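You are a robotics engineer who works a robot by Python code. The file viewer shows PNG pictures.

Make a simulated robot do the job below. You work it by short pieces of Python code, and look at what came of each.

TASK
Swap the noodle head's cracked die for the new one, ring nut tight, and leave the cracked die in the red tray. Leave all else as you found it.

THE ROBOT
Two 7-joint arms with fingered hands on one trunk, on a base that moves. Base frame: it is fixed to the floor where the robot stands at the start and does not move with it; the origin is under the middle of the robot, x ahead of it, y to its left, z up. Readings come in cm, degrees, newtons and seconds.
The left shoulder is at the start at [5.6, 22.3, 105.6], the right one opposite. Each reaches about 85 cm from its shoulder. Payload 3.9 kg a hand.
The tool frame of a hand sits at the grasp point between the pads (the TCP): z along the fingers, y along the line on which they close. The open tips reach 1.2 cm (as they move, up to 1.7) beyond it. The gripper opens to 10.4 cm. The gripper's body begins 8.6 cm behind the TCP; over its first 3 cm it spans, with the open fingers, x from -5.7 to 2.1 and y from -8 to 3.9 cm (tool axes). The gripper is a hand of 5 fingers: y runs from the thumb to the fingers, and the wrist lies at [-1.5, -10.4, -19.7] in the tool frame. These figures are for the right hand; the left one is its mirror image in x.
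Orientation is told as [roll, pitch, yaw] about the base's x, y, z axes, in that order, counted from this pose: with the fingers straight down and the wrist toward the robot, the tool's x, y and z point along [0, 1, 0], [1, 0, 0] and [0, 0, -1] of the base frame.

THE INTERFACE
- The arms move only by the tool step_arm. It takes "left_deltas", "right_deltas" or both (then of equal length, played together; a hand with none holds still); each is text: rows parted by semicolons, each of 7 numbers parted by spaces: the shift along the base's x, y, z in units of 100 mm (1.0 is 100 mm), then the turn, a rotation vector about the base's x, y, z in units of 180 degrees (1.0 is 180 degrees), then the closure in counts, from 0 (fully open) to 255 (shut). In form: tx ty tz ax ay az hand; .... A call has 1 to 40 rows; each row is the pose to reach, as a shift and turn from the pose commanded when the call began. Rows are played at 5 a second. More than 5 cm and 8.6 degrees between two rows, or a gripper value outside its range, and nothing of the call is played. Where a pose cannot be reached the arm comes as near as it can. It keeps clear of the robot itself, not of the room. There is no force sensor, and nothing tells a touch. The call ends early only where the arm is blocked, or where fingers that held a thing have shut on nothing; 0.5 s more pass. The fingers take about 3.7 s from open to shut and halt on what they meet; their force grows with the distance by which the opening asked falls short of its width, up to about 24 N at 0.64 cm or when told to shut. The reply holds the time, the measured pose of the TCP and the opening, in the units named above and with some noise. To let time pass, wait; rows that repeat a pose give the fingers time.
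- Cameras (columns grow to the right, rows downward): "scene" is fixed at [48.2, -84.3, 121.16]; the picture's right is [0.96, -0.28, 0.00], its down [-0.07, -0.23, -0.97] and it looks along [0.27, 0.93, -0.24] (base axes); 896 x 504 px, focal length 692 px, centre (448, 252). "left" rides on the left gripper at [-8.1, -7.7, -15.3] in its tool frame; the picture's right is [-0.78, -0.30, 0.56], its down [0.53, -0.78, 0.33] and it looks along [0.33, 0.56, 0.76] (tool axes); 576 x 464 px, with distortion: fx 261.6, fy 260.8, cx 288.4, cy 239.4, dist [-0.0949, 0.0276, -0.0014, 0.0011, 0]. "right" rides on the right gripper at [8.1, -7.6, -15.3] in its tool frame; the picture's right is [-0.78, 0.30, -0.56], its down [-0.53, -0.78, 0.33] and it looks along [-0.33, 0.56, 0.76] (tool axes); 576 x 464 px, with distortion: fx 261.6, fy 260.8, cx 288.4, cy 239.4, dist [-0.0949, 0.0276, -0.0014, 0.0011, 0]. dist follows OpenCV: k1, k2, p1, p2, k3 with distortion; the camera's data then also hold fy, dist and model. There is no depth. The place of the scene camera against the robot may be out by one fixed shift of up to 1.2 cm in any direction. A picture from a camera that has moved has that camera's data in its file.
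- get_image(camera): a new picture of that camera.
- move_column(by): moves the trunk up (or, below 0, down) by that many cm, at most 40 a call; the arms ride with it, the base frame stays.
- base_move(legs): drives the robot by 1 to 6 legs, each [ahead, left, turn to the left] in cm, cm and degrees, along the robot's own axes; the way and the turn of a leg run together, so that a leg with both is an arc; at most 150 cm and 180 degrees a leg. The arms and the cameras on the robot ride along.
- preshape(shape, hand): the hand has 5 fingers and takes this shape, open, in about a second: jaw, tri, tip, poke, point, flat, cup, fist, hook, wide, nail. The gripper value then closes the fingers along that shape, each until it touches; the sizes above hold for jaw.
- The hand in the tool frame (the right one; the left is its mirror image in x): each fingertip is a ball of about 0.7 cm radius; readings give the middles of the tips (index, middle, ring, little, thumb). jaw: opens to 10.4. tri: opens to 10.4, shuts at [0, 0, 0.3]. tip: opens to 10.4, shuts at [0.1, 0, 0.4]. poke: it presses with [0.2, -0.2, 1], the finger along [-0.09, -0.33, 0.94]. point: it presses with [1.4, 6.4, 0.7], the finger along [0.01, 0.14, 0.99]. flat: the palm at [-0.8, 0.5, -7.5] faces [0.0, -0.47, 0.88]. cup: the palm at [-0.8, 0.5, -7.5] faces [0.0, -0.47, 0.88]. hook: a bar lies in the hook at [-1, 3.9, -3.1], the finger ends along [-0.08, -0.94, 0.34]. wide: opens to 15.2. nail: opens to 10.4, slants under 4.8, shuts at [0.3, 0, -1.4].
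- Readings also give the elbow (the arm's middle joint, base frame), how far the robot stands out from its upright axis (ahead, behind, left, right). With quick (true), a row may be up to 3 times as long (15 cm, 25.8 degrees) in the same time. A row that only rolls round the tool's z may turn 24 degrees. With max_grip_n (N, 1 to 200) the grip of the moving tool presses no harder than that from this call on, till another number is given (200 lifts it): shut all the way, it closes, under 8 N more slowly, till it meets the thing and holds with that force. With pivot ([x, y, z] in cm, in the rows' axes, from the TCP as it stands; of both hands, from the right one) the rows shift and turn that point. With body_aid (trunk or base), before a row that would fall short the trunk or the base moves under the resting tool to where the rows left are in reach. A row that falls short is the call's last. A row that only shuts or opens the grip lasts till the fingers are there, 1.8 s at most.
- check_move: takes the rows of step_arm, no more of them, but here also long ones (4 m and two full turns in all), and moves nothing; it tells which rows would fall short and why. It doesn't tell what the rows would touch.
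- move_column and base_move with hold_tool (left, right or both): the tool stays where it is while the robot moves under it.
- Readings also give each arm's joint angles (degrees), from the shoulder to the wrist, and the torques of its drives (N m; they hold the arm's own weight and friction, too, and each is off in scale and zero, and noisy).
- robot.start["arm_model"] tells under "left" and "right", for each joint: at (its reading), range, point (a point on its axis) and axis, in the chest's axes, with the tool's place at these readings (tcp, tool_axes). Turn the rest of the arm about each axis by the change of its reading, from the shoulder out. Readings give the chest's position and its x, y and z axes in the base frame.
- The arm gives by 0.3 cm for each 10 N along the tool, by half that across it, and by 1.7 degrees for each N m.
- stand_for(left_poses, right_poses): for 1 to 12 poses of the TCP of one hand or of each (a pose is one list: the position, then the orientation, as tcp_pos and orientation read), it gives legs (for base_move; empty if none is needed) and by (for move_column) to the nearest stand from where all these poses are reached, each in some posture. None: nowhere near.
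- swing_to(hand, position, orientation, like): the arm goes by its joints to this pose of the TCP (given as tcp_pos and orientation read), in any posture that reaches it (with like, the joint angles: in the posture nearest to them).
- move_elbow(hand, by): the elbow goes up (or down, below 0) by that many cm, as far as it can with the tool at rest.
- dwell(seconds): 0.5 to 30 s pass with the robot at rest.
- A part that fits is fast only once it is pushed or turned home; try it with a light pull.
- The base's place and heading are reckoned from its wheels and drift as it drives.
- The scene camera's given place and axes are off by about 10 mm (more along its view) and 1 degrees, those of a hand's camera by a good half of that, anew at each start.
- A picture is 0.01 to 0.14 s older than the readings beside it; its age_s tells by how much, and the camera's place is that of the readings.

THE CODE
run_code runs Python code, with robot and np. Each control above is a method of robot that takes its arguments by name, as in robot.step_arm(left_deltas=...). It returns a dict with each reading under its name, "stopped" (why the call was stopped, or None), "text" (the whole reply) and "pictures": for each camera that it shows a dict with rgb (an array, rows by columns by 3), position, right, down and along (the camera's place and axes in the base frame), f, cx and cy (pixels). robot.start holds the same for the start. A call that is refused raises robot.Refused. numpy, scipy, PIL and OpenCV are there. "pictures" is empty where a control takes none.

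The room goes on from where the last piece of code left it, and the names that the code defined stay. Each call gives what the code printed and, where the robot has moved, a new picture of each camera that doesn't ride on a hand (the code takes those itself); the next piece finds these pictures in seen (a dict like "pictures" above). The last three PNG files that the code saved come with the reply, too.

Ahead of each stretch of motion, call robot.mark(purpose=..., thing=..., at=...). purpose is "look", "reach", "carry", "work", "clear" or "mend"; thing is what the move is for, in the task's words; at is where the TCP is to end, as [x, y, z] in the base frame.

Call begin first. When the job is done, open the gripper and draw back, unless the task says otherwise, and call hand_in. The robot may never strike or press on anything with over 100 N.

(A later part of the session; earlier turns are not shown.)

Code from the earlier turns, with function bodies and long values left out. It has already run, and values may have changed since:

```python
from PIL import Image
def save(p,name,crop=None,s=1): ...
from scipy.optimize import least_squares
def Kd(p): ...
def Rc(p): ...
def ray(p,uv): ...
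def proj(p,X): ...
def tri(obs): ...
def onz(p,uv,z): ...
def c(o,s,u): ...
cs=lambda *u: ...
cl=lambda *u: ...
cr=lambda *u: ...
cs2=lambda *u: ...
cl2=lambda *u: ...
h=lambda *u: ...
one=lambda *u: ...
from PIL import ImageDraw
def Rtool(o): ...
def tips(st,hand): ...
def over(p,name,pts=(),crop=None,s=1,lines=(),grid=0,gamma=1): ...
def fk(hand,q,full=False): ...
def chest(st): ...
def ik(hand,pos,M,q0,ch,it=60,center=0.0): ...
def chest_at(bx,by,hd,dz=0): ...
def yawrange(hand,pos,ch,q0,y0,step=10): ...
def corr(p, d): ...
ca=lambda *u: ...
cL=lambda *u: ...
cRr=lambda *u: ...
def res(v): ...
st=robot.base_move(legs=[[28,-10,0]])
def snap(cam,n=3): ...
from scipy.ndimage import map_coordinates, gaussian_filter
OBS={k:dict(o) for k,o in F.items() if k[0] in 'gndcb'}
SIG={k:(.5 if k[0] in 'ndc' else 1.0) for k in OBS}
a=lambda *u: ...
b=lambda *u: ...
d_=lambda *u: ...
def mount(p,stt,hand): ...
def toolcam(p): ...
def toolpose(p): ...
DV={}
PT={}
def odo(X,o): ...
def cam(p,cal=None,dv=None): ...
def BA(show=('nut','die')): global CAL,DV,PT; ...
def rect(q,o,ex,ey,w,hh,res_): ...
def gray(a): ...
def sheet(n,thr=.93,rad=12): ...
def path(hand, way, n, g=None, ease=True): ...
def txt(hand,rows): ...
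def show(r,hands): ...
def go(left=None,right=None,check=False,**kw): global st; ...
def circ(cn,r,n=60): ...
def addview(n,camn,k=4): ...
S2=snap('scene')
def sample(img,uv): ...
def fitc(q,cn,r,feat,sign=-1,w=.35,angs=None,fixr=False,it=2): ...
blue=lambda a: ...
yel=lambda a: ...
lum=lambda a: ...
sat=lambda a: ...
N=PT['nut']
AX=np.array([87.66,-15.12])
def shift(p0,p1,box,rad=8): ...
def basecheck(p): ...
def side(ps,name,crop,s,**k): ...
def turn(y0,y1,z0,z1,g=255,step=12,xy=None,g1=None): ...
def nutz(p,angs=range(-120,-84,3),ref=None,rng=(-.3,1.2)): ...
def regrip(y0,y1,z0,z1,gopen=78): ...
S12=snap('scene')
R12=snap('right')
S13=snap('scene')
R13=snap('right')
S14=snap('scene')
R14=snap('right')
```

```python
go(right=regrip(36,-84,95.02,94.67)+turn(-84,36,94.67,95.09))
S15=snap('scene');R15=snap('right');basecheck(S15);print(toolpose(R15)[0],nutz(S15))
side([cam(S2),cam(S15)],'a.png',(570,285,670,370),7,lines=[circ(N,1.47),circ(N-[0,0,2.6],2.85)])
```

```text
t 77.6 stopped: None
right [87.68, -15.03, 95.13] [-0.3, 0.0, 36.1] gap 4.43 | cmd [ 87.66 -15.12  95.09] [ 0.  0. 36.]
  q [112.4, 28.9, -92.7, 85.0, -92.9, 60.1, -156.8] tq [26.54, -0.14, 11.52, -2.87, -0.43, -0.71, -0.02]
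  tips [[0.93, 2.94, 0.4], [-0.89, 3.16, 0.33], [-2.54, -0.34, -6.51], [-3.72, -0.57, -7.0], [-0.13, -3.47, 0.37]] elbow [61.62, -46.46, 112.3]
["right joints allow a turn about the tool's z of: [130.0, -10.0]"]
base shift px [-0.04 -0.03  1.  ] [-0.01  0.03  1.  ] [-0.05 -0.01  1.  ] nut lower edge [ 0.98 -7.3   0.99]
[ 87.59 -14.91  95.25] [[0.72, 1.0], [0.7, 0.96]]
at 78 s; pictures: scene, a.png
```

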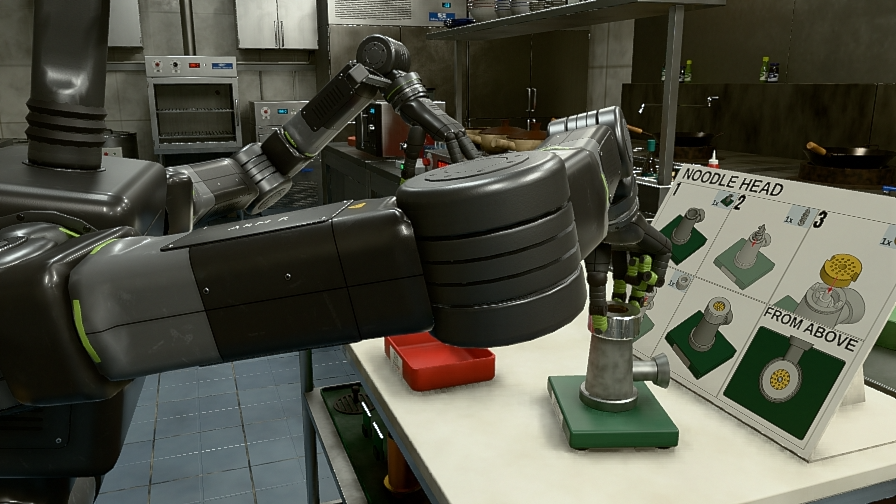

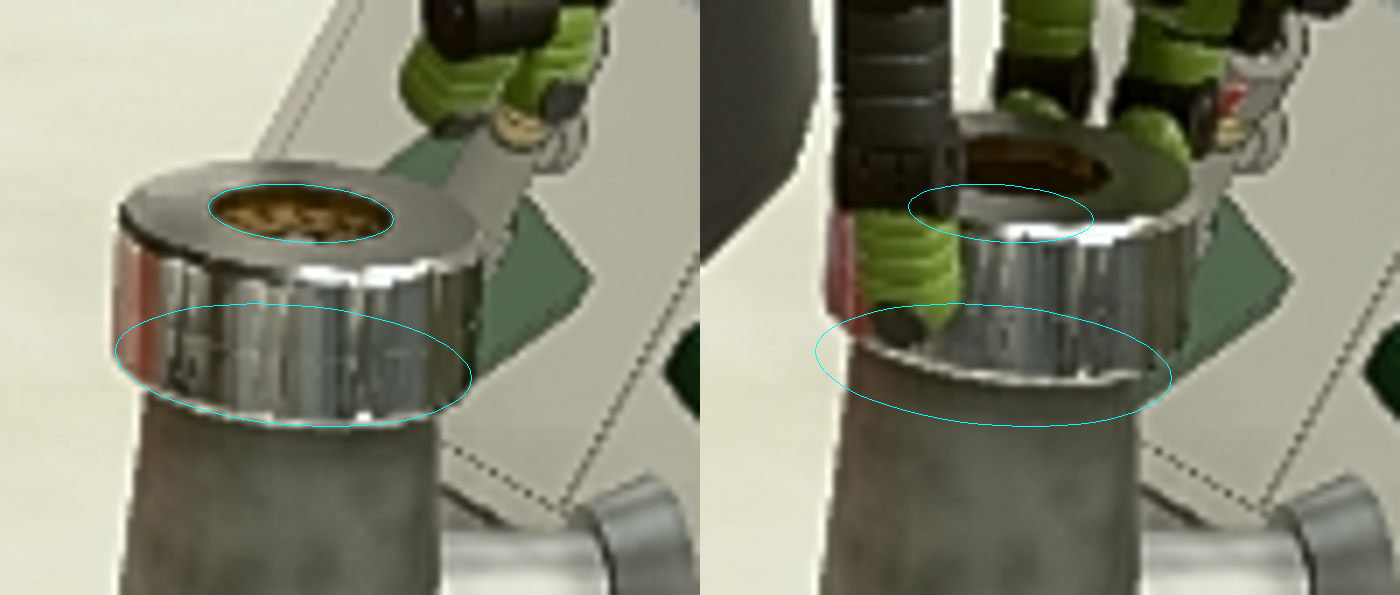

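```python
chn=chest(st)
for pos,y in [([72,-37,106],20),([74,-34,106],36),([74,-33,106],10),([70,-34,102],20),([68,-32,98],20)]:
    q,e=ik('right',pos,Rtool([0,0,y]),st['right_joint angles'],chn,60,.05); x,M,P,A=fk('right',q,True); W=chn[0]+P@chn[1].T
    print(pos,y,np.round(q),round(e,2),W[3],proj(cam(S2),[W[3],W[5],pos]).round().tolist())
robot.mark(purpose='carry',thing='ring nut',at=[87.7,-15.1,98.5])
go(right=[(np.r_[AX,z],Rtool([0,0,36]),255) for z in (95.3,95.7,96.2,96.9,97.7,98.5)])
S16=snap('scene');R16=addview('R16','right');print(sheet('R16'));basecheck(S16)
side([cam(S2),cam(S16)],'a.png',(570,260,670,370),7);side([R14,R15,R16],'r.png',(200,190,350,360),3.2,gamma=.7)
```

```text
[72, -37, 106] 20 [ 130.   69.  -87.  114.  -83.   81. -152.] 0.0 [ 43.97 -61.97 112.76] [[83.0, 384.0], [486.0, -3.0], [579.0, 288.0]]
[74, -34, 106] 36 [ 125.   64.  -84.  107.  -76.   77. -168.] 0.01 [ 46.83 -60.65 112.99] [[194.0, 348.0], [541.0, 0.0], [585.0, 275.0]]
[74, -33, 106] 10 [ 132.   60.  -90.  114.  -90.   83. -134.] 0.01 [ 47.54 -59.55 115.36] [[213.0, 263.0], [476.0, 8.0], [579.0, 272.0]]
[70, -34, 102] 20 [ 128.   70.  -89.  124.  -87.   77. -143.] 0.0 [ 43.82 -62.2  111.99] [[79.0, 413.0], [439.0, 70.0], [537.0, 328.0]]
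[68, -32, 98] 20 [ 125.   71.  -91.  132.  -93.   74. -136.] 0.0 [ 43.63 -62.44 111.12] [[74.0, 447.0], [402.0, 133.0], [504.0, 368.0]]
t 79.1 stopped: None
right [87.55, -15.21, 98.6] [-0.3, 0.1, 36.1] gap 4.43 | cmd [ 87.66 -15.12  98.5 ] [ 0.  0. 36.]
  q [115.0, 28.2, -90.7, 82.9, -90.2, 63.5, -158.4] tq [26.99, -0.55, 11.63, -3.2, -0.25, -0.97, -0.01]
  tips [[0.97, 2.98, 0.48], [-0.89, 3.16, 0.33], [-2.54, -0.34, -6.51], [-3.72, -0.57, -7.0], [-0.13, -3.47, 0.37]] elbow [61.44, -46.17, 113.63]
["right joints allow a turn about the tool's z of: [130.0, 0.0]"]
14
base shift px [-0.08  0.02  1.  ] [-0.01  0.04  1.  ] [-0.04  0.01  1.  ] nut lower edge [-0.08  5.21  0.92]
at 79 s; pictures: scene, a.png, r.png
```

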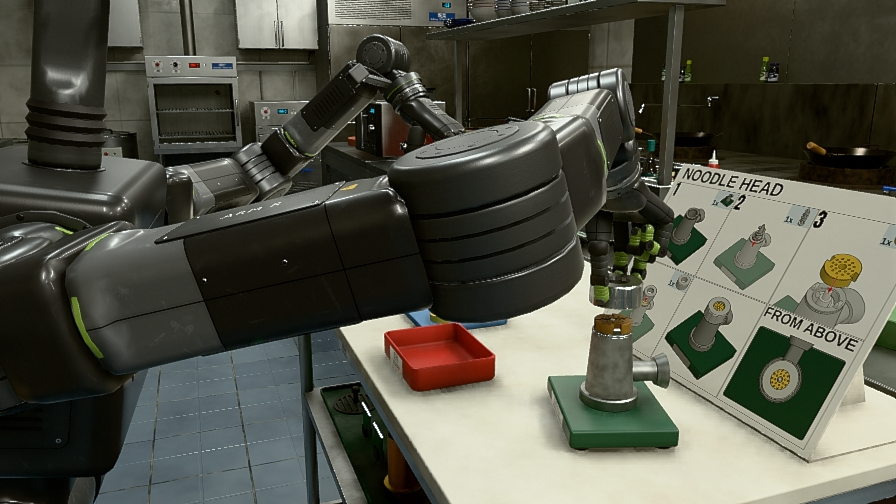

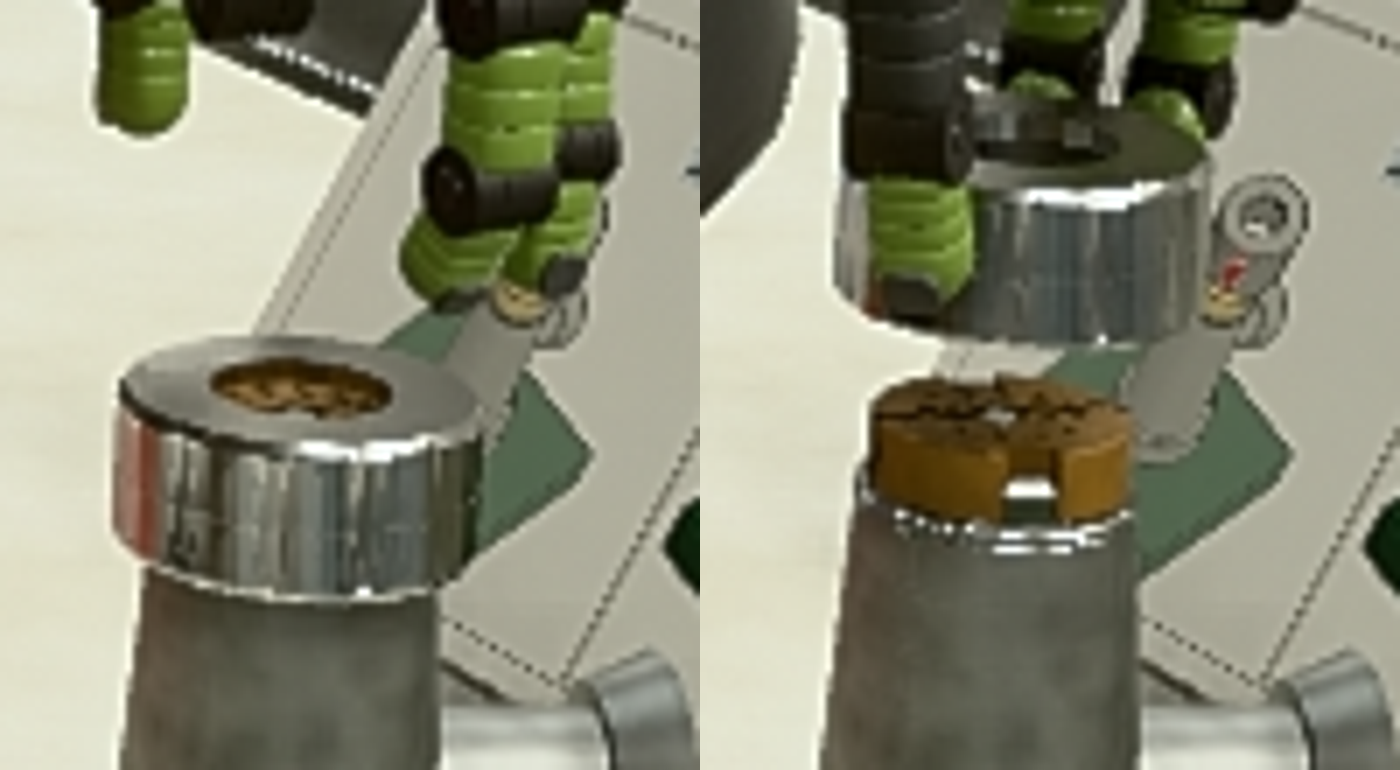

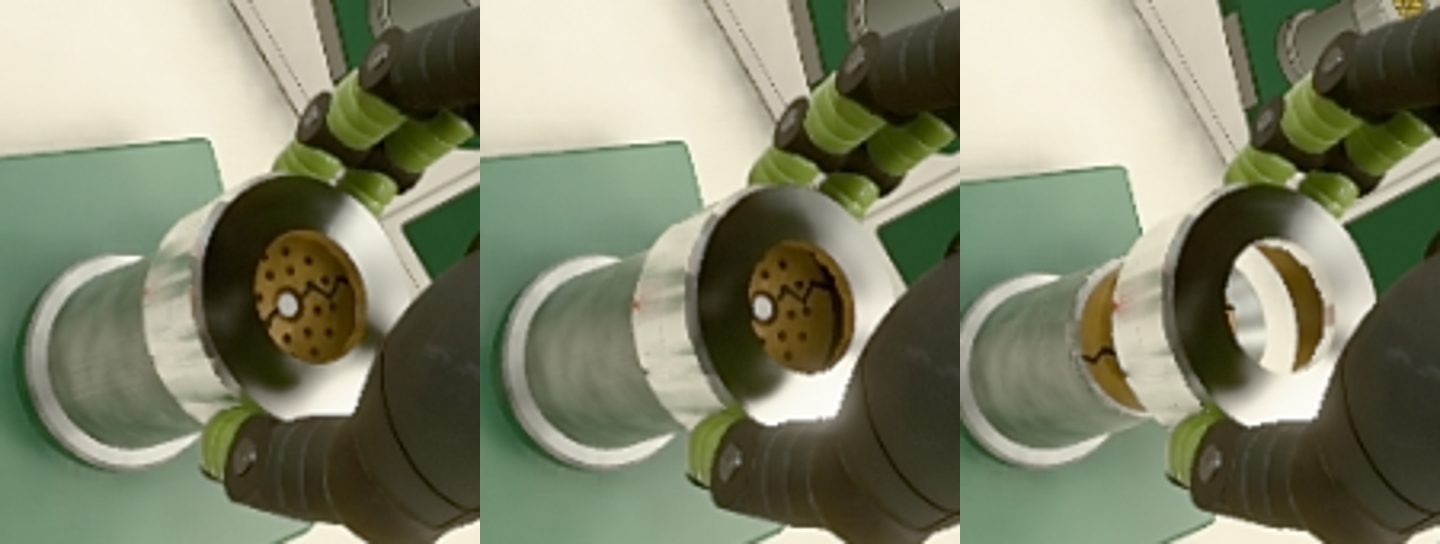

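```python
def top(q,cn,half=3,res_=.015,rs=(),ang=None,gamma=.8):
    n=int(2*half/res_); im=rect(q,np.array(cn)+[-half,half,0],np.array([1.,0,0]),np.array([0,-1.,0]),n,n,res_)
    im=Image.fromarray((255*(np.clip(im,0,255)/255)**gamma).astype(np.uint8)); d=ImageDraw.Draw(im); m=n/2
    for r in rs: d.ellipse([m-r/res_,m-r/res_,m+r/res_,m+r/res_],outline=(0,255,255))
    if ang is not None:
        a=np.radians(ang); d.line([m-m*np.cos(a),m+m*np.sin(a),m+m*np.cos(a),m-m*np.sin(a)],fill=(255,0,255))
    return np.asarray(im)
def hs(ims,name): Image.fromarray(np.hstack(ims)).save(name)
BA()
D=PT['die'];N=PT['nut']
print(fitc(cam('L2'),D,2.05,yel)[:3])
hs([top(cam('L2'),D,rs=(2.08,.42),ang=118),top(cam('L1'),D,rs=(2.08,.42),ang=118),top(cam(S16),[N[0],N[1],94.75],rs=(2.08,.42),ang=75.6)],'l.png')
side([cam(S16)],'a.png',(588,305,638,345),20,lines=[circ([N[0],N[1],94.75],2.08),circ([N[0],N[1],93.55],2.08)])
side([cam(S2)],'r.png',(420,298,465,330),20,lines=[circ(D,2.08),circ(D-[0,0,1.2],2.08)])
```

```text
scene [-0.08 -0.37  2.35 -0.09 -0.29  0.09] +- [0.16 0.1  0.14 0.07 0.1  0.08]
left [ 0.45  0.71  1.23  0.05 -0.17 -0.23] +- [0.06 0.06 0.08 0.09 0.1  0.08]
right [ 0.03 -0.05 -0.34 -0.74 -0.36  0.22] +- [0.05 0.05 0.06 0.08 0.08 0.08]
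odo [ 0.09  0.38 -0.13] +- [0.08 0.17 0.1 ]
{'S': 0.16, 'L': 0.3, 'R': 0.25, 'L1': 0.19, 'R1': 0.18, 'L2': 0.18, 'R2': 0.1, 'R3': 0.16, 'R5': 0.17, 'R16': 0.2}
nut [ 87.7  -15.03  95.15] +- [0.04 0.04 0.07] {'S': [-0.0, 0.0], 'L': [0.0, -0.0], 'R': [-0.0, 0.1], 'L1': [-0.3, -0.3], 'R1': [-0.1, 0.2], 'L2': [-0.0, 0.0], 'R2': [0.2, 0.0]}
die [78.36 23.96 83.74] +- [0.08 0.08 0.12] {'S': [-0.0, -0.0], 'L': [-0.1, 0.0], 'L1': [-0.0, -0.1], 'L2': [0.1, -0.0]}
(array([78.32, 23.94, 83.74]), np.float64(2.1073919714356357), np.float64(0.015724850976241544))
at 79 s; pictures: l.png, a.png, r.png
```

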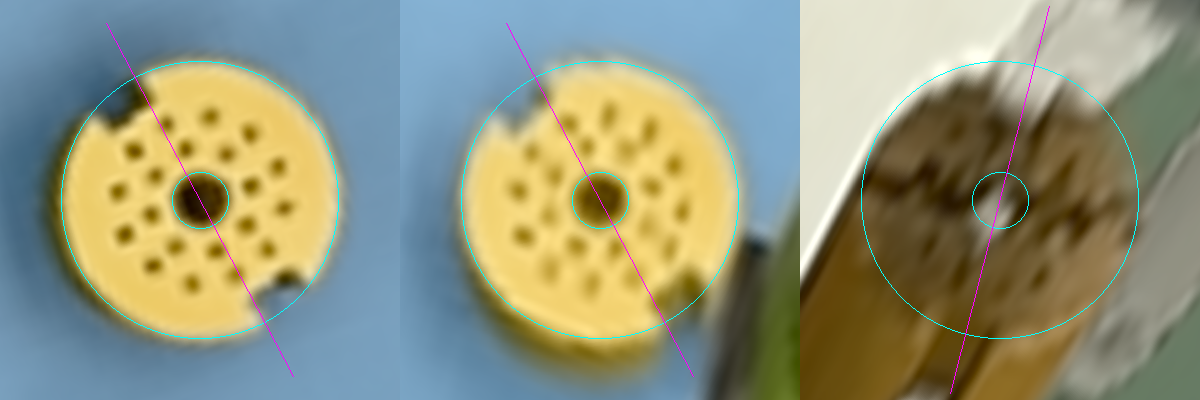

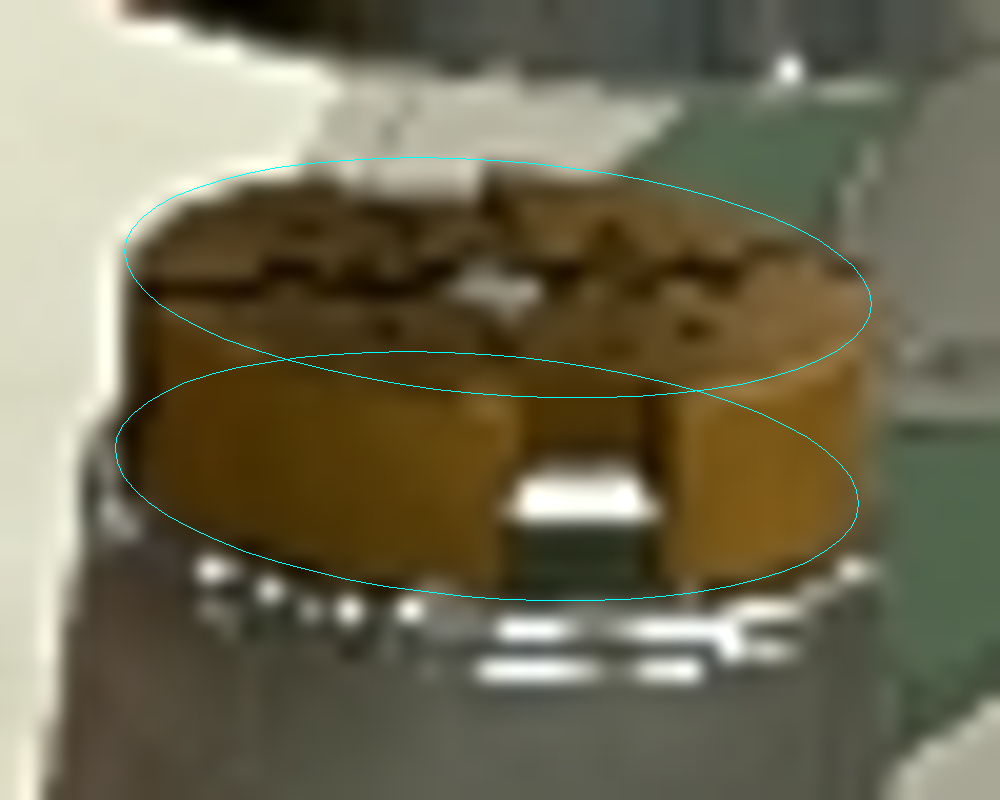

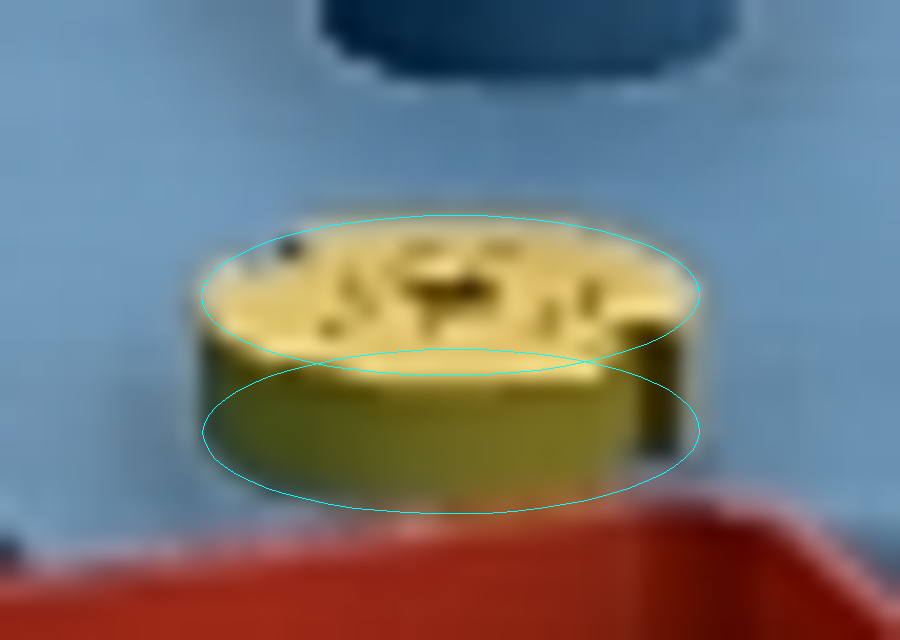

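```python
robot.mark(purpose='reach',thing='cracked die',at=[87.7,-15.0,94.7])
r=robot.preshape(shape='tri',hand='left')
rr=path('right',[([84,-19,100.5],[0,0,33]),([70,-32,103],[0,0,20])],10); rr+=[rr[-1]]*6
ll=path('left',[([86.5,-11,100.5],[0,0,-27]),([87.7,-15.05,97.5],[0,0,-25])],16,g=95)
go(left=ll,right=rr,check=True)
go(left=ll,right=rr)
S17=snap('scene');R17=addview('R17','right');L17=addview('L17','left');print(sheet('R17'),sheet('L17'),toolpose(L17)[0])
H=np.array([N[0],N[1],94.75])
over(cam('L17'),'l.png',tips(st,'left'),s=2,lines=[circ(H,2.1)]);over(cam('R17'),'r.png',tips(st,'left'),s=2,lines=[circ(H,2.1)])
over(cam(S17),'a.png',tips(st,'left'),crop=(555,250,675,360),s=8,lines=[circ(H,2.1)])
```

```text
every row is in reach
left fingertips at the last pose, as now bent (base frame): [[92.5, -18.1, 97.2], [93.3, -16.6, 97.1], [88.0, -12.3, 102.6], [88.3, -11.2, 103.0], [82.2, -12.4, 97.3]]
right fingertips at the last pose, as now bent (base frame): [[72.5, -30.1, 102.7], [73.2, -31.7, 102.7], [70.5, -34.4, 109.6], [70.8, -35.6, 110.1], [66.7, -33.0, 102.8]]
t 84.4 stopped: None
left [87.72, -15.03, 97.56] [0.2, 0.1, -25.0] gap 6.65 | cmd [ 87.7  -15.05  97.5 ] [  0.   0. -25.]
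  q [99.3, 9.4, -67.5, 76.2, 60.9, -82.8, 37.7] tq [18.24, 0.85, 7.12, -0.01, -0.22, 0.64, 0.02]
  tips [[-0.89, 4.0, 0.42], [0.89, 3.94, 0.43], [2.51, -0.65, -5.57], [3.57, -0.83, -6.18], [-0.02, -4.11, 0.33]] elbow [65.21, 16.11, 106.04]
right [69.92, -31.98, 103.1] [0.0, -0.2, 20.0] gap 4.47 | cmd [ 70. -32. 103.] [ 0.  0. 20.]
  q [129.4, 65.9, -87.8, 124.1, -86.9, 78.9, -139.0] tq [14.57, -3.06, 9.34, -4.37, -0.72, -0.83, 0.04]
  tips [[0.86, 3.0, 0.38], [-0.91, 3.07, 0.42], [-2.54, -0.34, -6.51], [-3.72, -0.57, -7.0], [0.01, -3.55, 0.31]] elbow [45.65, -61.44, 113.07]
["left joints allow a turn about the tool's z of: [80.0, -90.0]", "right joints allow a turn about the tool's z of: [320.0, -20.0]"]
10 7 [ 87.85 -14.93  97.52]
at 84 s; pictures: scene, l.png, r.png, a.png
```

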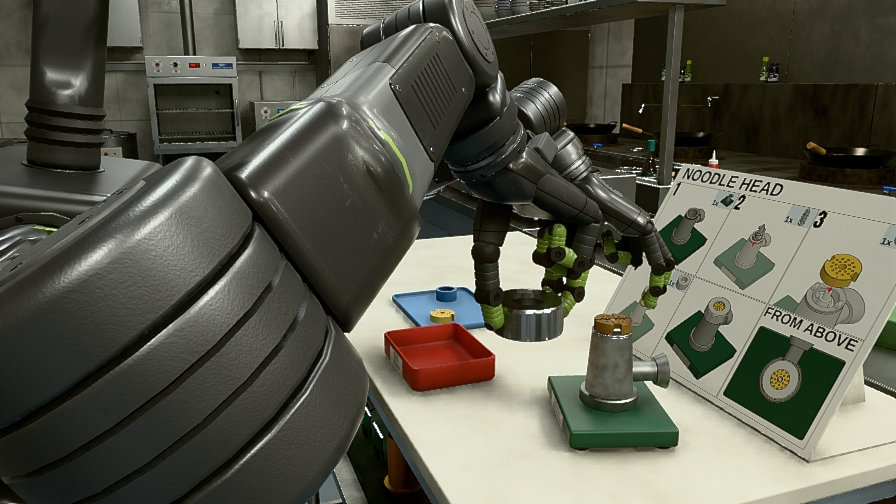

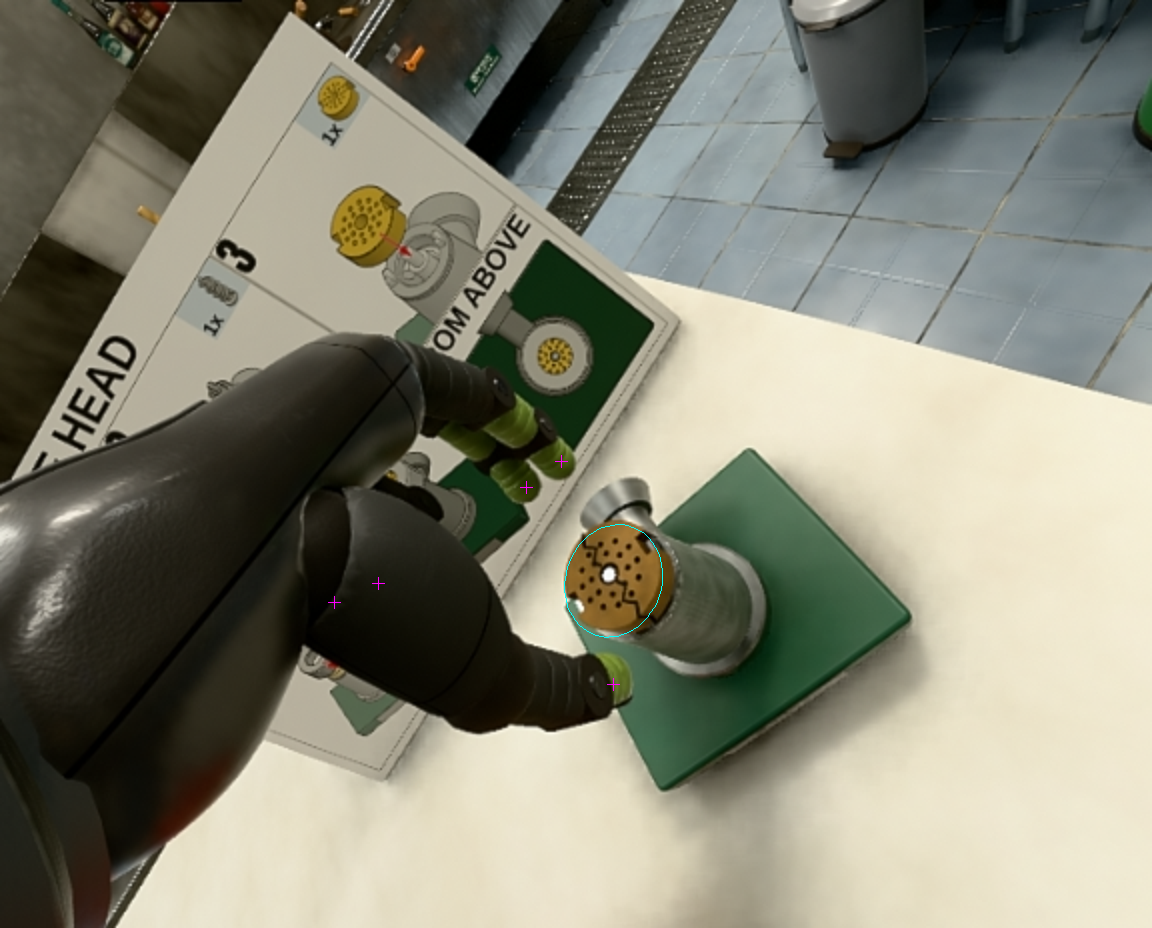

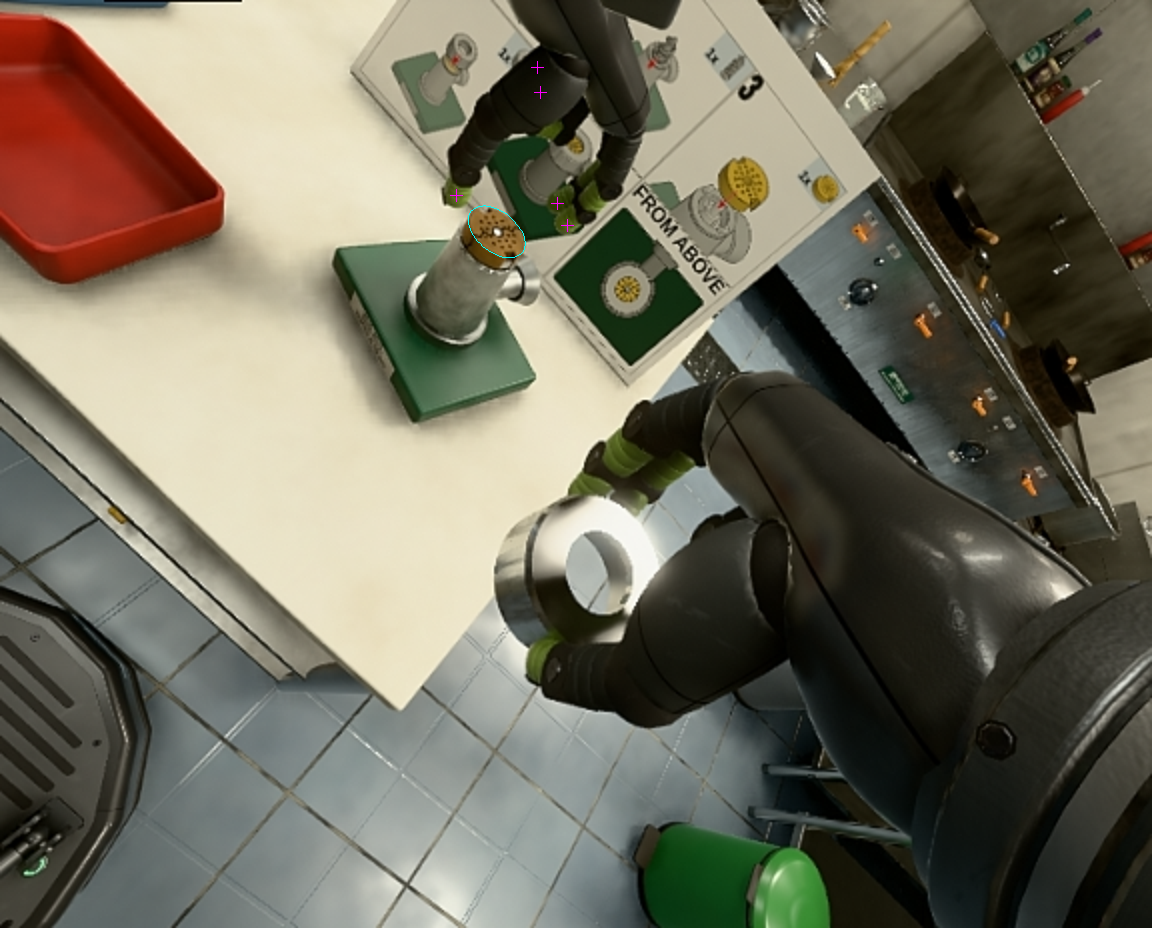

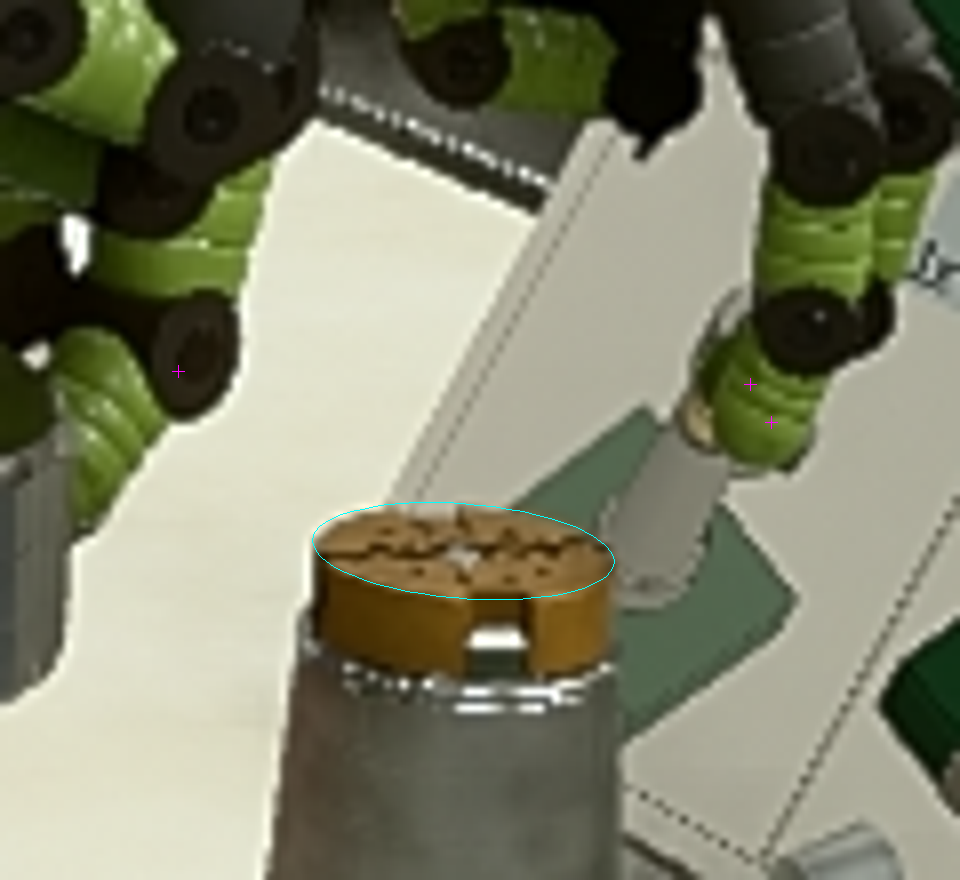

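```python
def holes(th,r1=.79,r2=1.26):
    a=np.radians(np.r_[th+22.5+45*np.arange(8),th+15+30*np.arange(12)]); r=np.r_[[r1]*8,[r2]*12]; return np.c_[r*np.cos(a),r*np.sin(a),0*a]
def fitdie(q,cn,th,srch=.4,dth=12):
    res_=.02;half=2.4;n=int(2*half/res_); cn=np.array(cn,float)
    im=rect(q,cn+[-half,half,0],np.array([1.,0,0]),np.array([0,-1.,0]),n,n,res_)[...,0]; g=gaussian_filter(im,3)/gaussian_filter(im,12)-1
    px=lambda X:np.c_[(X[:,0]+half)/res_,(half-X[:,1])/res_]
    best=min((map_coordinates(g,px(holes(t)+[x,y,0]).T[::-1],order=1).clip(-.3,.05).sum(),x,y,t) for x in np.arange(-srch,srch+.01,.04) for y in np.arange(-srch,srch+.01,.04) for t in np.arange(th-dth,th+dth+1,2))
    Pp=[]
    for u,v in px(holes(best[3])+[best[1],best[2],0]):
        for _ in range(3):
            yy,xx=np.mgrid[int(v)-8:int(v)+10,int(u)-8:int(u)+10]; w=np.maximum(-g[yy,xx],1e-6)**2*(np.hypot(xx-u,yy-v)<7); u,v=(w*xx).sum()/w.sum(),(w*yy).sum()/w.sum()
        Pp.append([u*res_-half,half-v*res_])
    Pp=np.array(Pp)
    s=least_squares(lambda v:(holes(v[2],v[3],v[4])[:,:2]+v[:2]-Pp).ravel(),[*best[1:],.79,1.26],loss='soft_l1',f_scale=.015)
    return cn+[s.x[0],s.x[1],0],round(s.x[2],1),s.x[3:].round(3).tolist(),round(float(np.median(abs(s.fun))),3),proj(q,cn+np.c_[Pp,np.zeros(20)])
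OBS['old']={};SIG['old']=.2
for n in ('L1','R2','R3','R5','L17','R17'):
    f=fitdie(cam(n),H,75.6); print(n,f[:4]); OBS['old'][n]=proj(cam(n),f[0])[0]
OBS['old']['S']=c((588,305),20,(498,277))
for n in ('L1','L2'):
    f=fitdie(cam(n),D,128); print(n,f[:4]); OBS['die'][n]=proj(cam(n),f[0])[0]
SIG['die']=.25
BA(('nut','old','die'))
H=PT['old'];D=PT['die'];N=PT['nut']
print({n:DV[n] for n in ('L17','L2','L1')})
for n in ('R2','R5','L17'): print(n,fitdie(cam(n),H,75.6)[:4])
hs([top(cam('L17'),H,rs=(2.1,.42),ang=75.6,res_=.01),top(cam('R17'),H,rs=(2.1,.42),ang=75.6,res_=.01)],'l.png')
over(cam('R17'),'r.png',tips(st,'left'),crop=(205,70,310,145),s=10,lines=[circ(H,2.1)],gamma=.7)
over(cam('L17'),'a.png',tips(st,'left'),crop=(230,195,370,370),s=6,lines=[circ(H,2.1)],gamma=.7)
```

```text
L1 (array([ 87.67, -15.04,  94.75]), np.float64(75.1), [0.804, 1.273], 0.01)
R2 (array([ 87.69, -15.08,  94.75]), np.float64(75.6), [0.798, 1.273], 0.012)
R3 (array([ 87.66, -15.09,  94.75]), np.float64(75.5), [0.803, 1.278], 0.012)
R5 (array([ 87.76, -15.13,  94.75]), np.float64(75.8), [0.8, 1.278], 0.008)
L17 (array([ 87.9 , -15.14,  94.75]), np.float64(75.8), [0.797, 1.249], 0.004)
R17 (array([ 87.71, -15.07,  94.75]), np.float64(75.4), [0.784, 1.247], 0.011)
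L1 (array([78.37, 23.96, 83.74]), np.float64(129.0), [0.811, 1.262], 0.014)
L2 (array([78.38, 23.96, 83.74]), np.float64(129.0), [0.794, 1.249], 0.007)
scene [ 0.07 -0.41  2.31 -0.1  -0.39  0.05] +- [0.13 0.1  0.12 0.07 0.08 0.07]
left [ 0.49  0.72  1.15  0.01 -0.22 -0.32] +- [0.05 0.05 0.07 0.08 0.08 0.08]
right [-0.   -0.06 -0.38 -0.71 -0.28  0.16] +- [0.04 0.04 0.06 0.07 0.07 0.07]
odo [ 0.1   0.33 -0.1 ] +- [0.07 0.16 0.09]
{'S': 0.16, 'L': 0.3, 'R': 0.25, 'L1': 0.19, 'R1': 0.18, 'L2': 0.17, 'R2': 0.11, 'R3': 0.13, 'R5': 0.17, 'R16': 0.2, 'R17': 0.12, 'L17': 0.13}
nut [ 87.72 -15.03  95.18] +- [0.04 0.03 0.06] {'S': [-0.1, 0.0], 'L': [-0.0, -0.0], 'R': [0.1, 0.1], 'L1': [-0.5, -0.2], 'R1': [0.1, 0.2], 'L2': [-0.1, 0.0], 'R2': [0.3, 0.1]}
old [ 87.72 -15.08  94.79] +- [0.03 0.03 0.06] {'L1': [0.1, -0.3], 'R2': [0.1, -0.1], 'R3': [-0.0, -0.0], 'R5': [-0.1, -0.1], 'L17': [-0.0, 0.2], 'R17': [-0.1, 0.1], 'S': [0.1, -0.0]}
die [78.32 23.96 83.74] +- [0.07 0.06 0.09] {'S': [-0.1, 0.0], 'L': [-0.1, 0.0], 'L1': [-0.1, -0.1], 'L2': [0.0, -0.1]}
{'L17': array([ 0.01,  0.08, -0.05, -0.  ,  0.02,  0.01]), 'L2': array([-0.  , -0.01, -0.02,  0.04, -0.04, -0.  ]), 'L1': array([ 0.03, -0.05,  0.06, -0.02,  0.04, -0.04])}
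R2 (array([ 87.72, -15.07,  94.79]), np.float64(75.7), [0.799, 1.275], 0.011)
R5 (array([ 87.73, -15.09,  94.79]), np.float64(75.9), [0.799, 1.276], 0.008)
L17 (array([ 87.73, -15.09,  94.79]), np.float64(75.9), [0.796, 1.249], 0.004)
at 84 s; pictures: l.png, r.png, a.png
```

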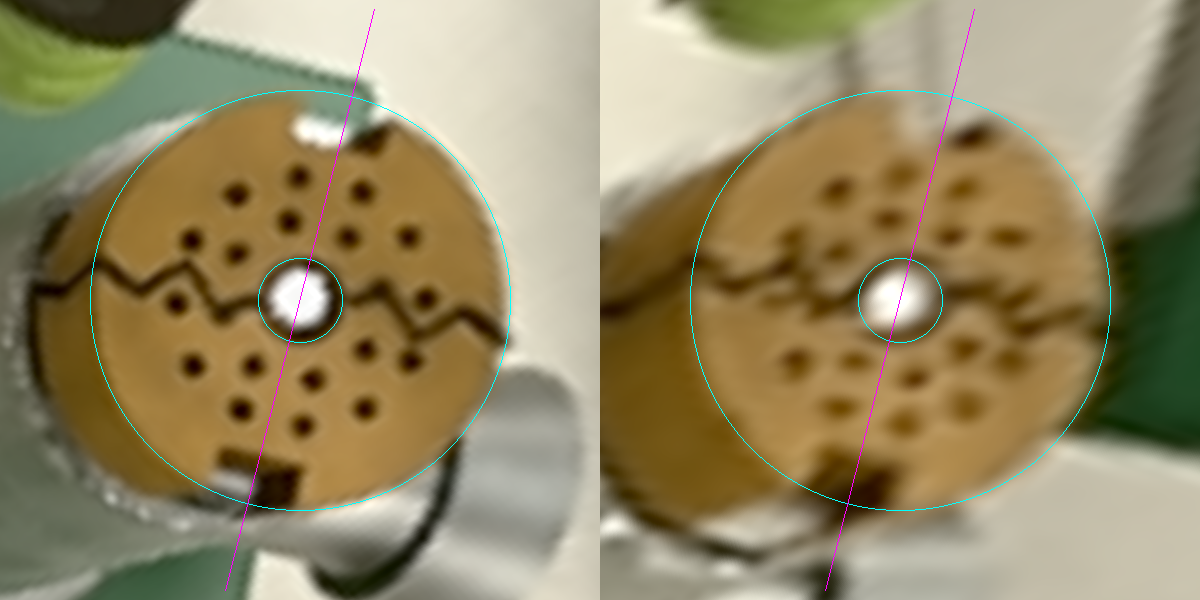

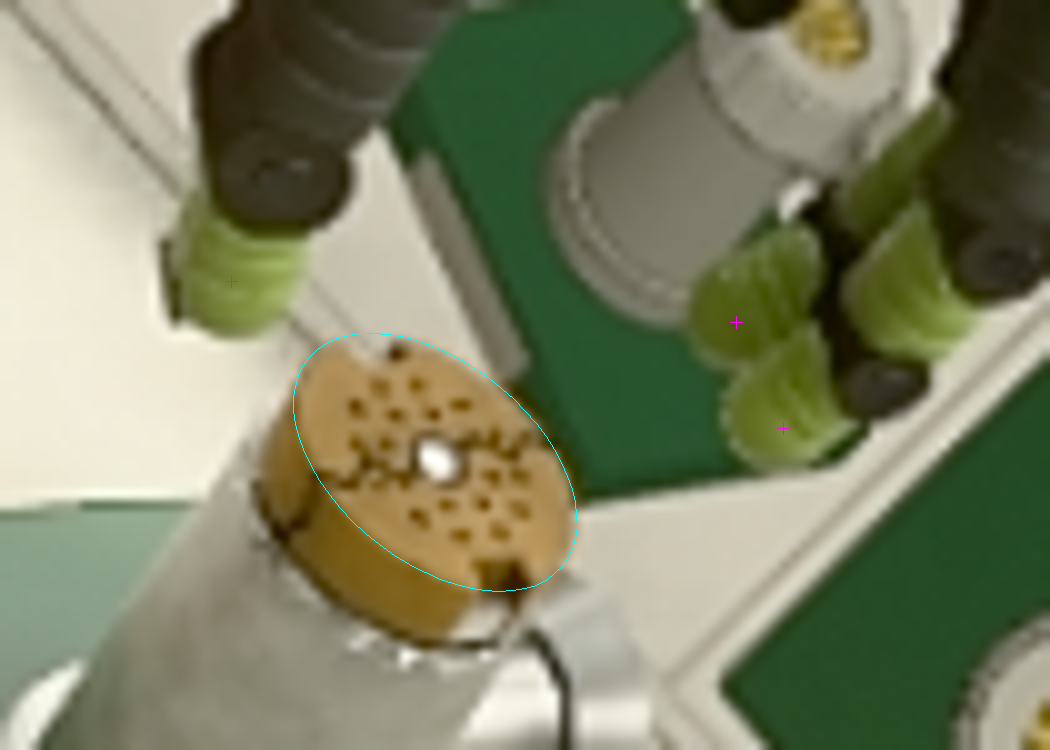

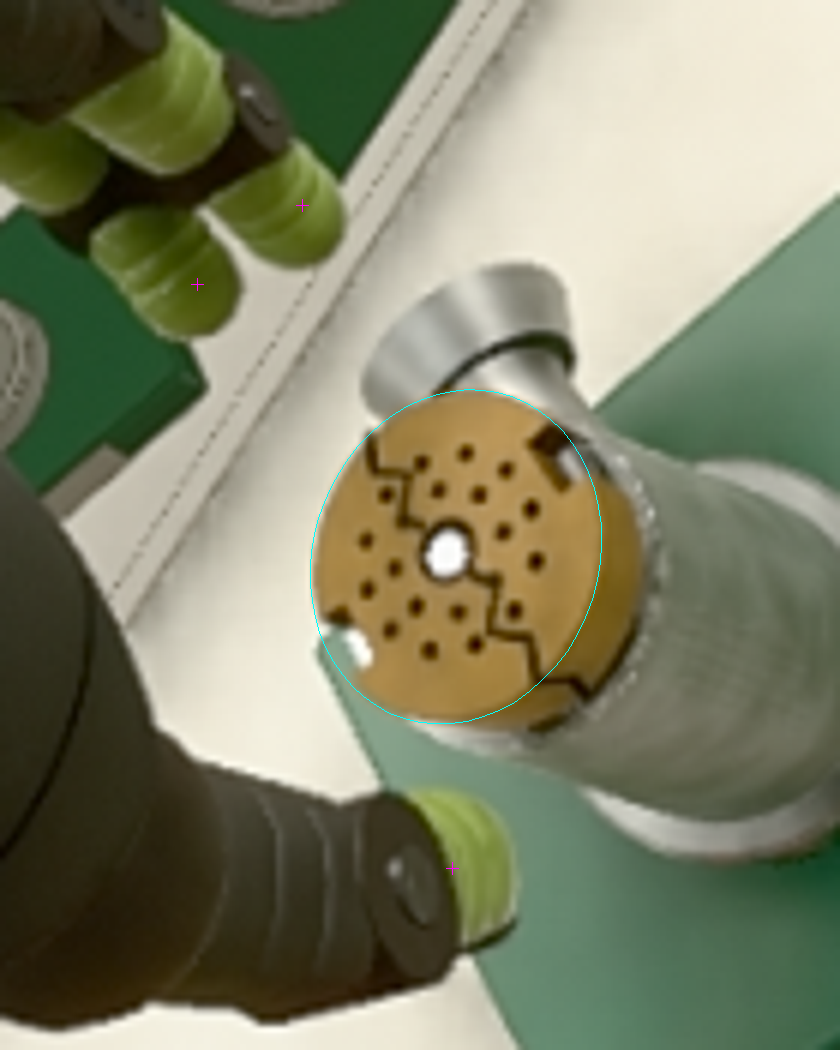

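```python
LA=np.array([87.72,-15.10])
ll=path('left',[([*LA,94.68],[0,0,-25])],5,g=115); ll+=[(ll[-1][0],ll[-1][1],255)]
go(left=ll,max_grip_n=12)
S18=snap('scene');R18=snap('right');L18=addview('L18','left');print(sheet('L18'),toolpose(L18)[0])
f=fitdie(cam('L18'),H,75.7);print(f[:4]);OBS['old']['L18']=proj(cam('L18'),f[0])[0]
rc=lambda p:cam(p,dv=DV['R17'])
over(rc(R18),'r.png',tips(st,'left'),crop=(205,70,310,145),s=10,lines=[circ(H,2.1)],gamma=.7)
over(cam('L18'),'l.png',tips(st,'left'),crop=(220,195,360,370),s=6,lines=[circ(H,2.1)],gamma=.7)
over(cam(S18),'a.png',tips(st,'left'),crop=(565,280,665,360),s=10,lines=[circ(H,2.1)])
```

```text
t 87.4 stopped: None
left [87.8, -14.86, 94.6] [0.3, 0.0, -25.0] gap 3.44 | cmd [ 87.72 -15.1   94.68] [  0.   0. -25.]
  q [96.3, 10.4, -68.5, 78.3, 58.7, -81.0, 38.8] tq [17.65, 0.73, 7.24, 1.12, 0.1, 0.38, 0.11]
  tips [[-0.86, 2.41, 0.32], [0.87, 2.38, 0.47], [2.42, -0.65, -6.08], [3.55, -0.84, -6.63], [-0.02, -2.66, 0.31]] elbow [65.48, 16.32, 104.6]
["left joints allow a turn about the tool's z of: [80.0, -90.0]"]
6 [ 87.66 -14.78  94.6 ]
(array([ 87.48, -15.09,  94.79]), np.float64(75.4), [0.787, 1.242], 0.003)
at 87 s; pictures: scene, r.png, l.png, a.png
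```

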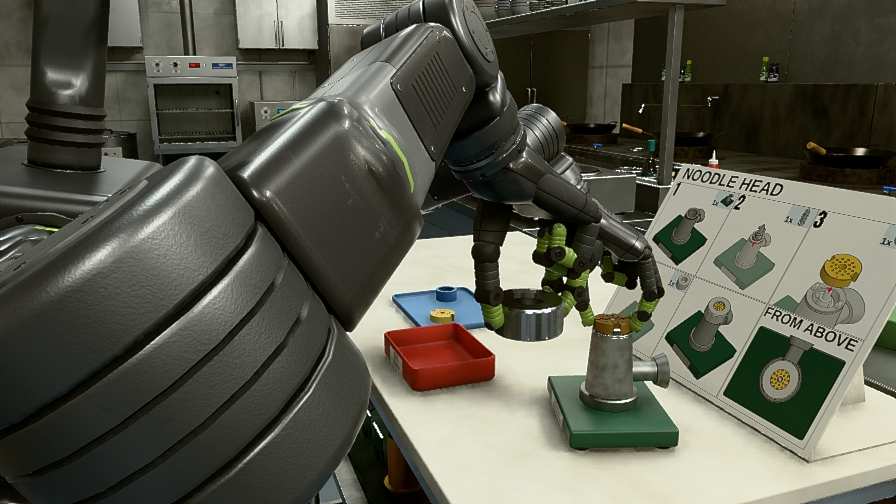

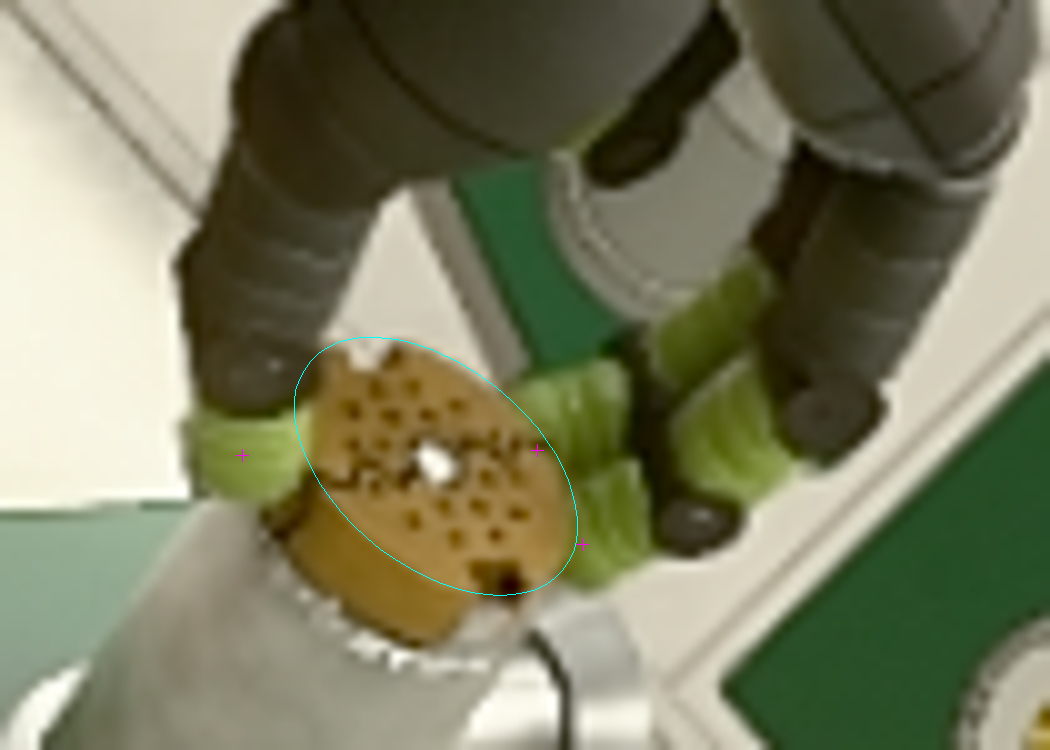

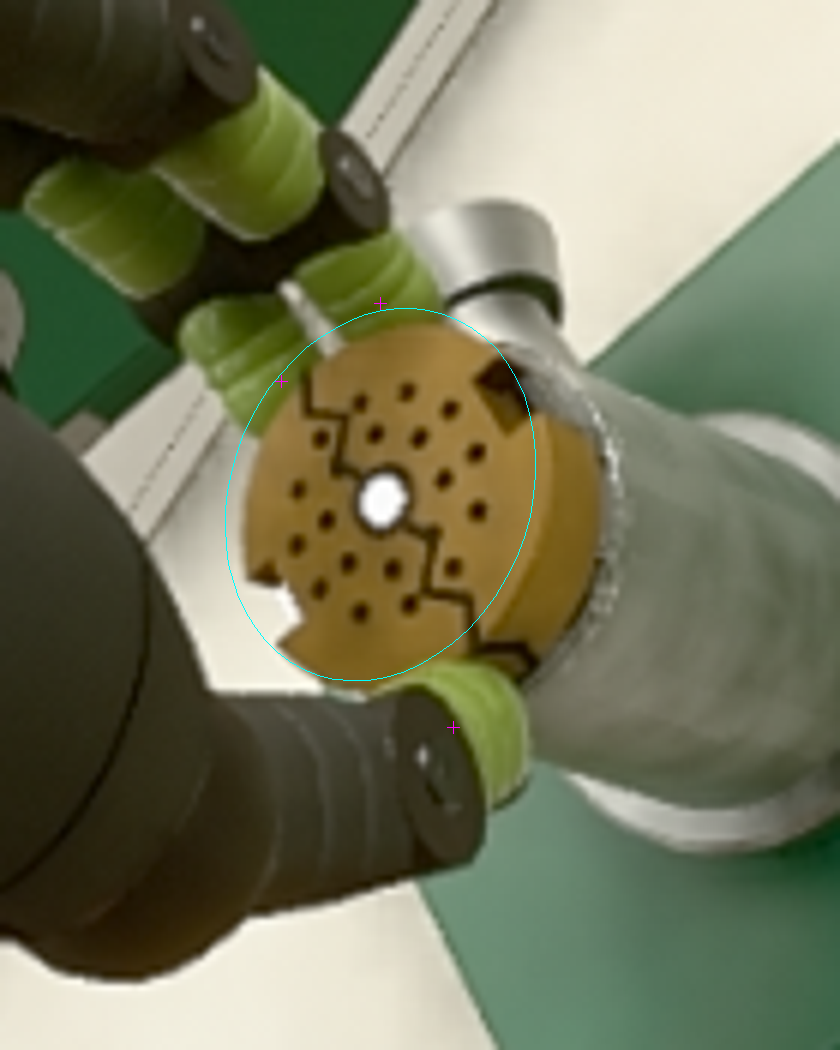

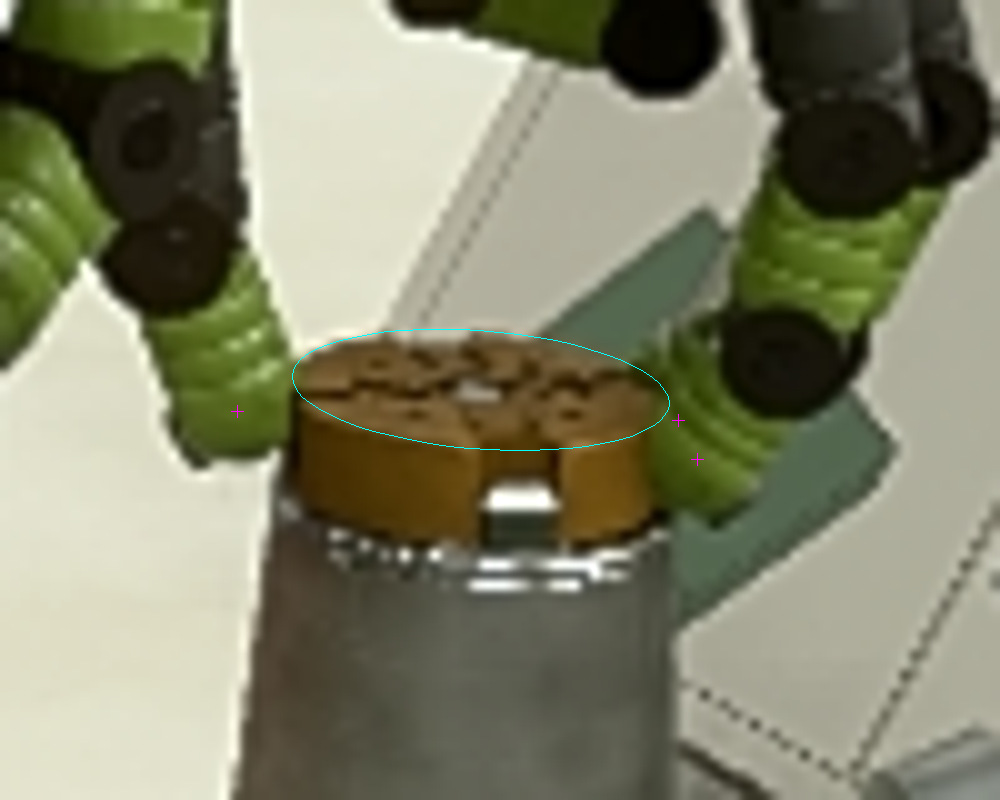

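```python
OBS['old'].pop('L18')
robot.mark(purpose='carry',thing='cracked die',at=[72.5,6,84])
ll=[(np.r_[LA+[.09,-.04],z],Rtool([0,0,-25]),255) for z in (94.8,95.1,95.5,96,96.6,97.2)]
go(left=ll)
S19=snap('scene');R19=snap('right');L19=addview('L19','left');print(sheet('L19'),toolpose(L19)[0])
over(rc(R19),'r.png',crop=(205,70,310,145),s=10,gamma=.7)
over(cam('L19'),'l.png',crop=(220,195,360,370),s=6,gamma=.7)
over(cam(S19),'a.png',crop=(565,270,665,350),s=10)
```

```text
t 89.1 stopped: None
left [87.82, -14.91, 97.1] [0.2, 0.1, -25.0] gap 3.35 | cmd [ 87.81 -15.14  97.2 ] [  0.   0. -25.]
  q [98.6, 9.3, -67.1, 76.2, 60.3, -82.9, 37.5] tq [18.59, 0.54, 7.63, 0.29, -0.36, 0.81, 0.08]
  tips [[-0.69, 2.49, 0.45], [0.93, 2.16, 0.46], [2.49, -0.36, -6.61], [3.72, -0.58, -7.08], [-0.08, -2.58, 0.29]] elbow [64.91, 15.84, 105.89]
["left joints allow a turn about the tool's z of: [80.0, -90.0]"]
6 [ 87.99 -15.    97.12]
at 89 s; pictures: scene, r.png, l.png, a.png
```

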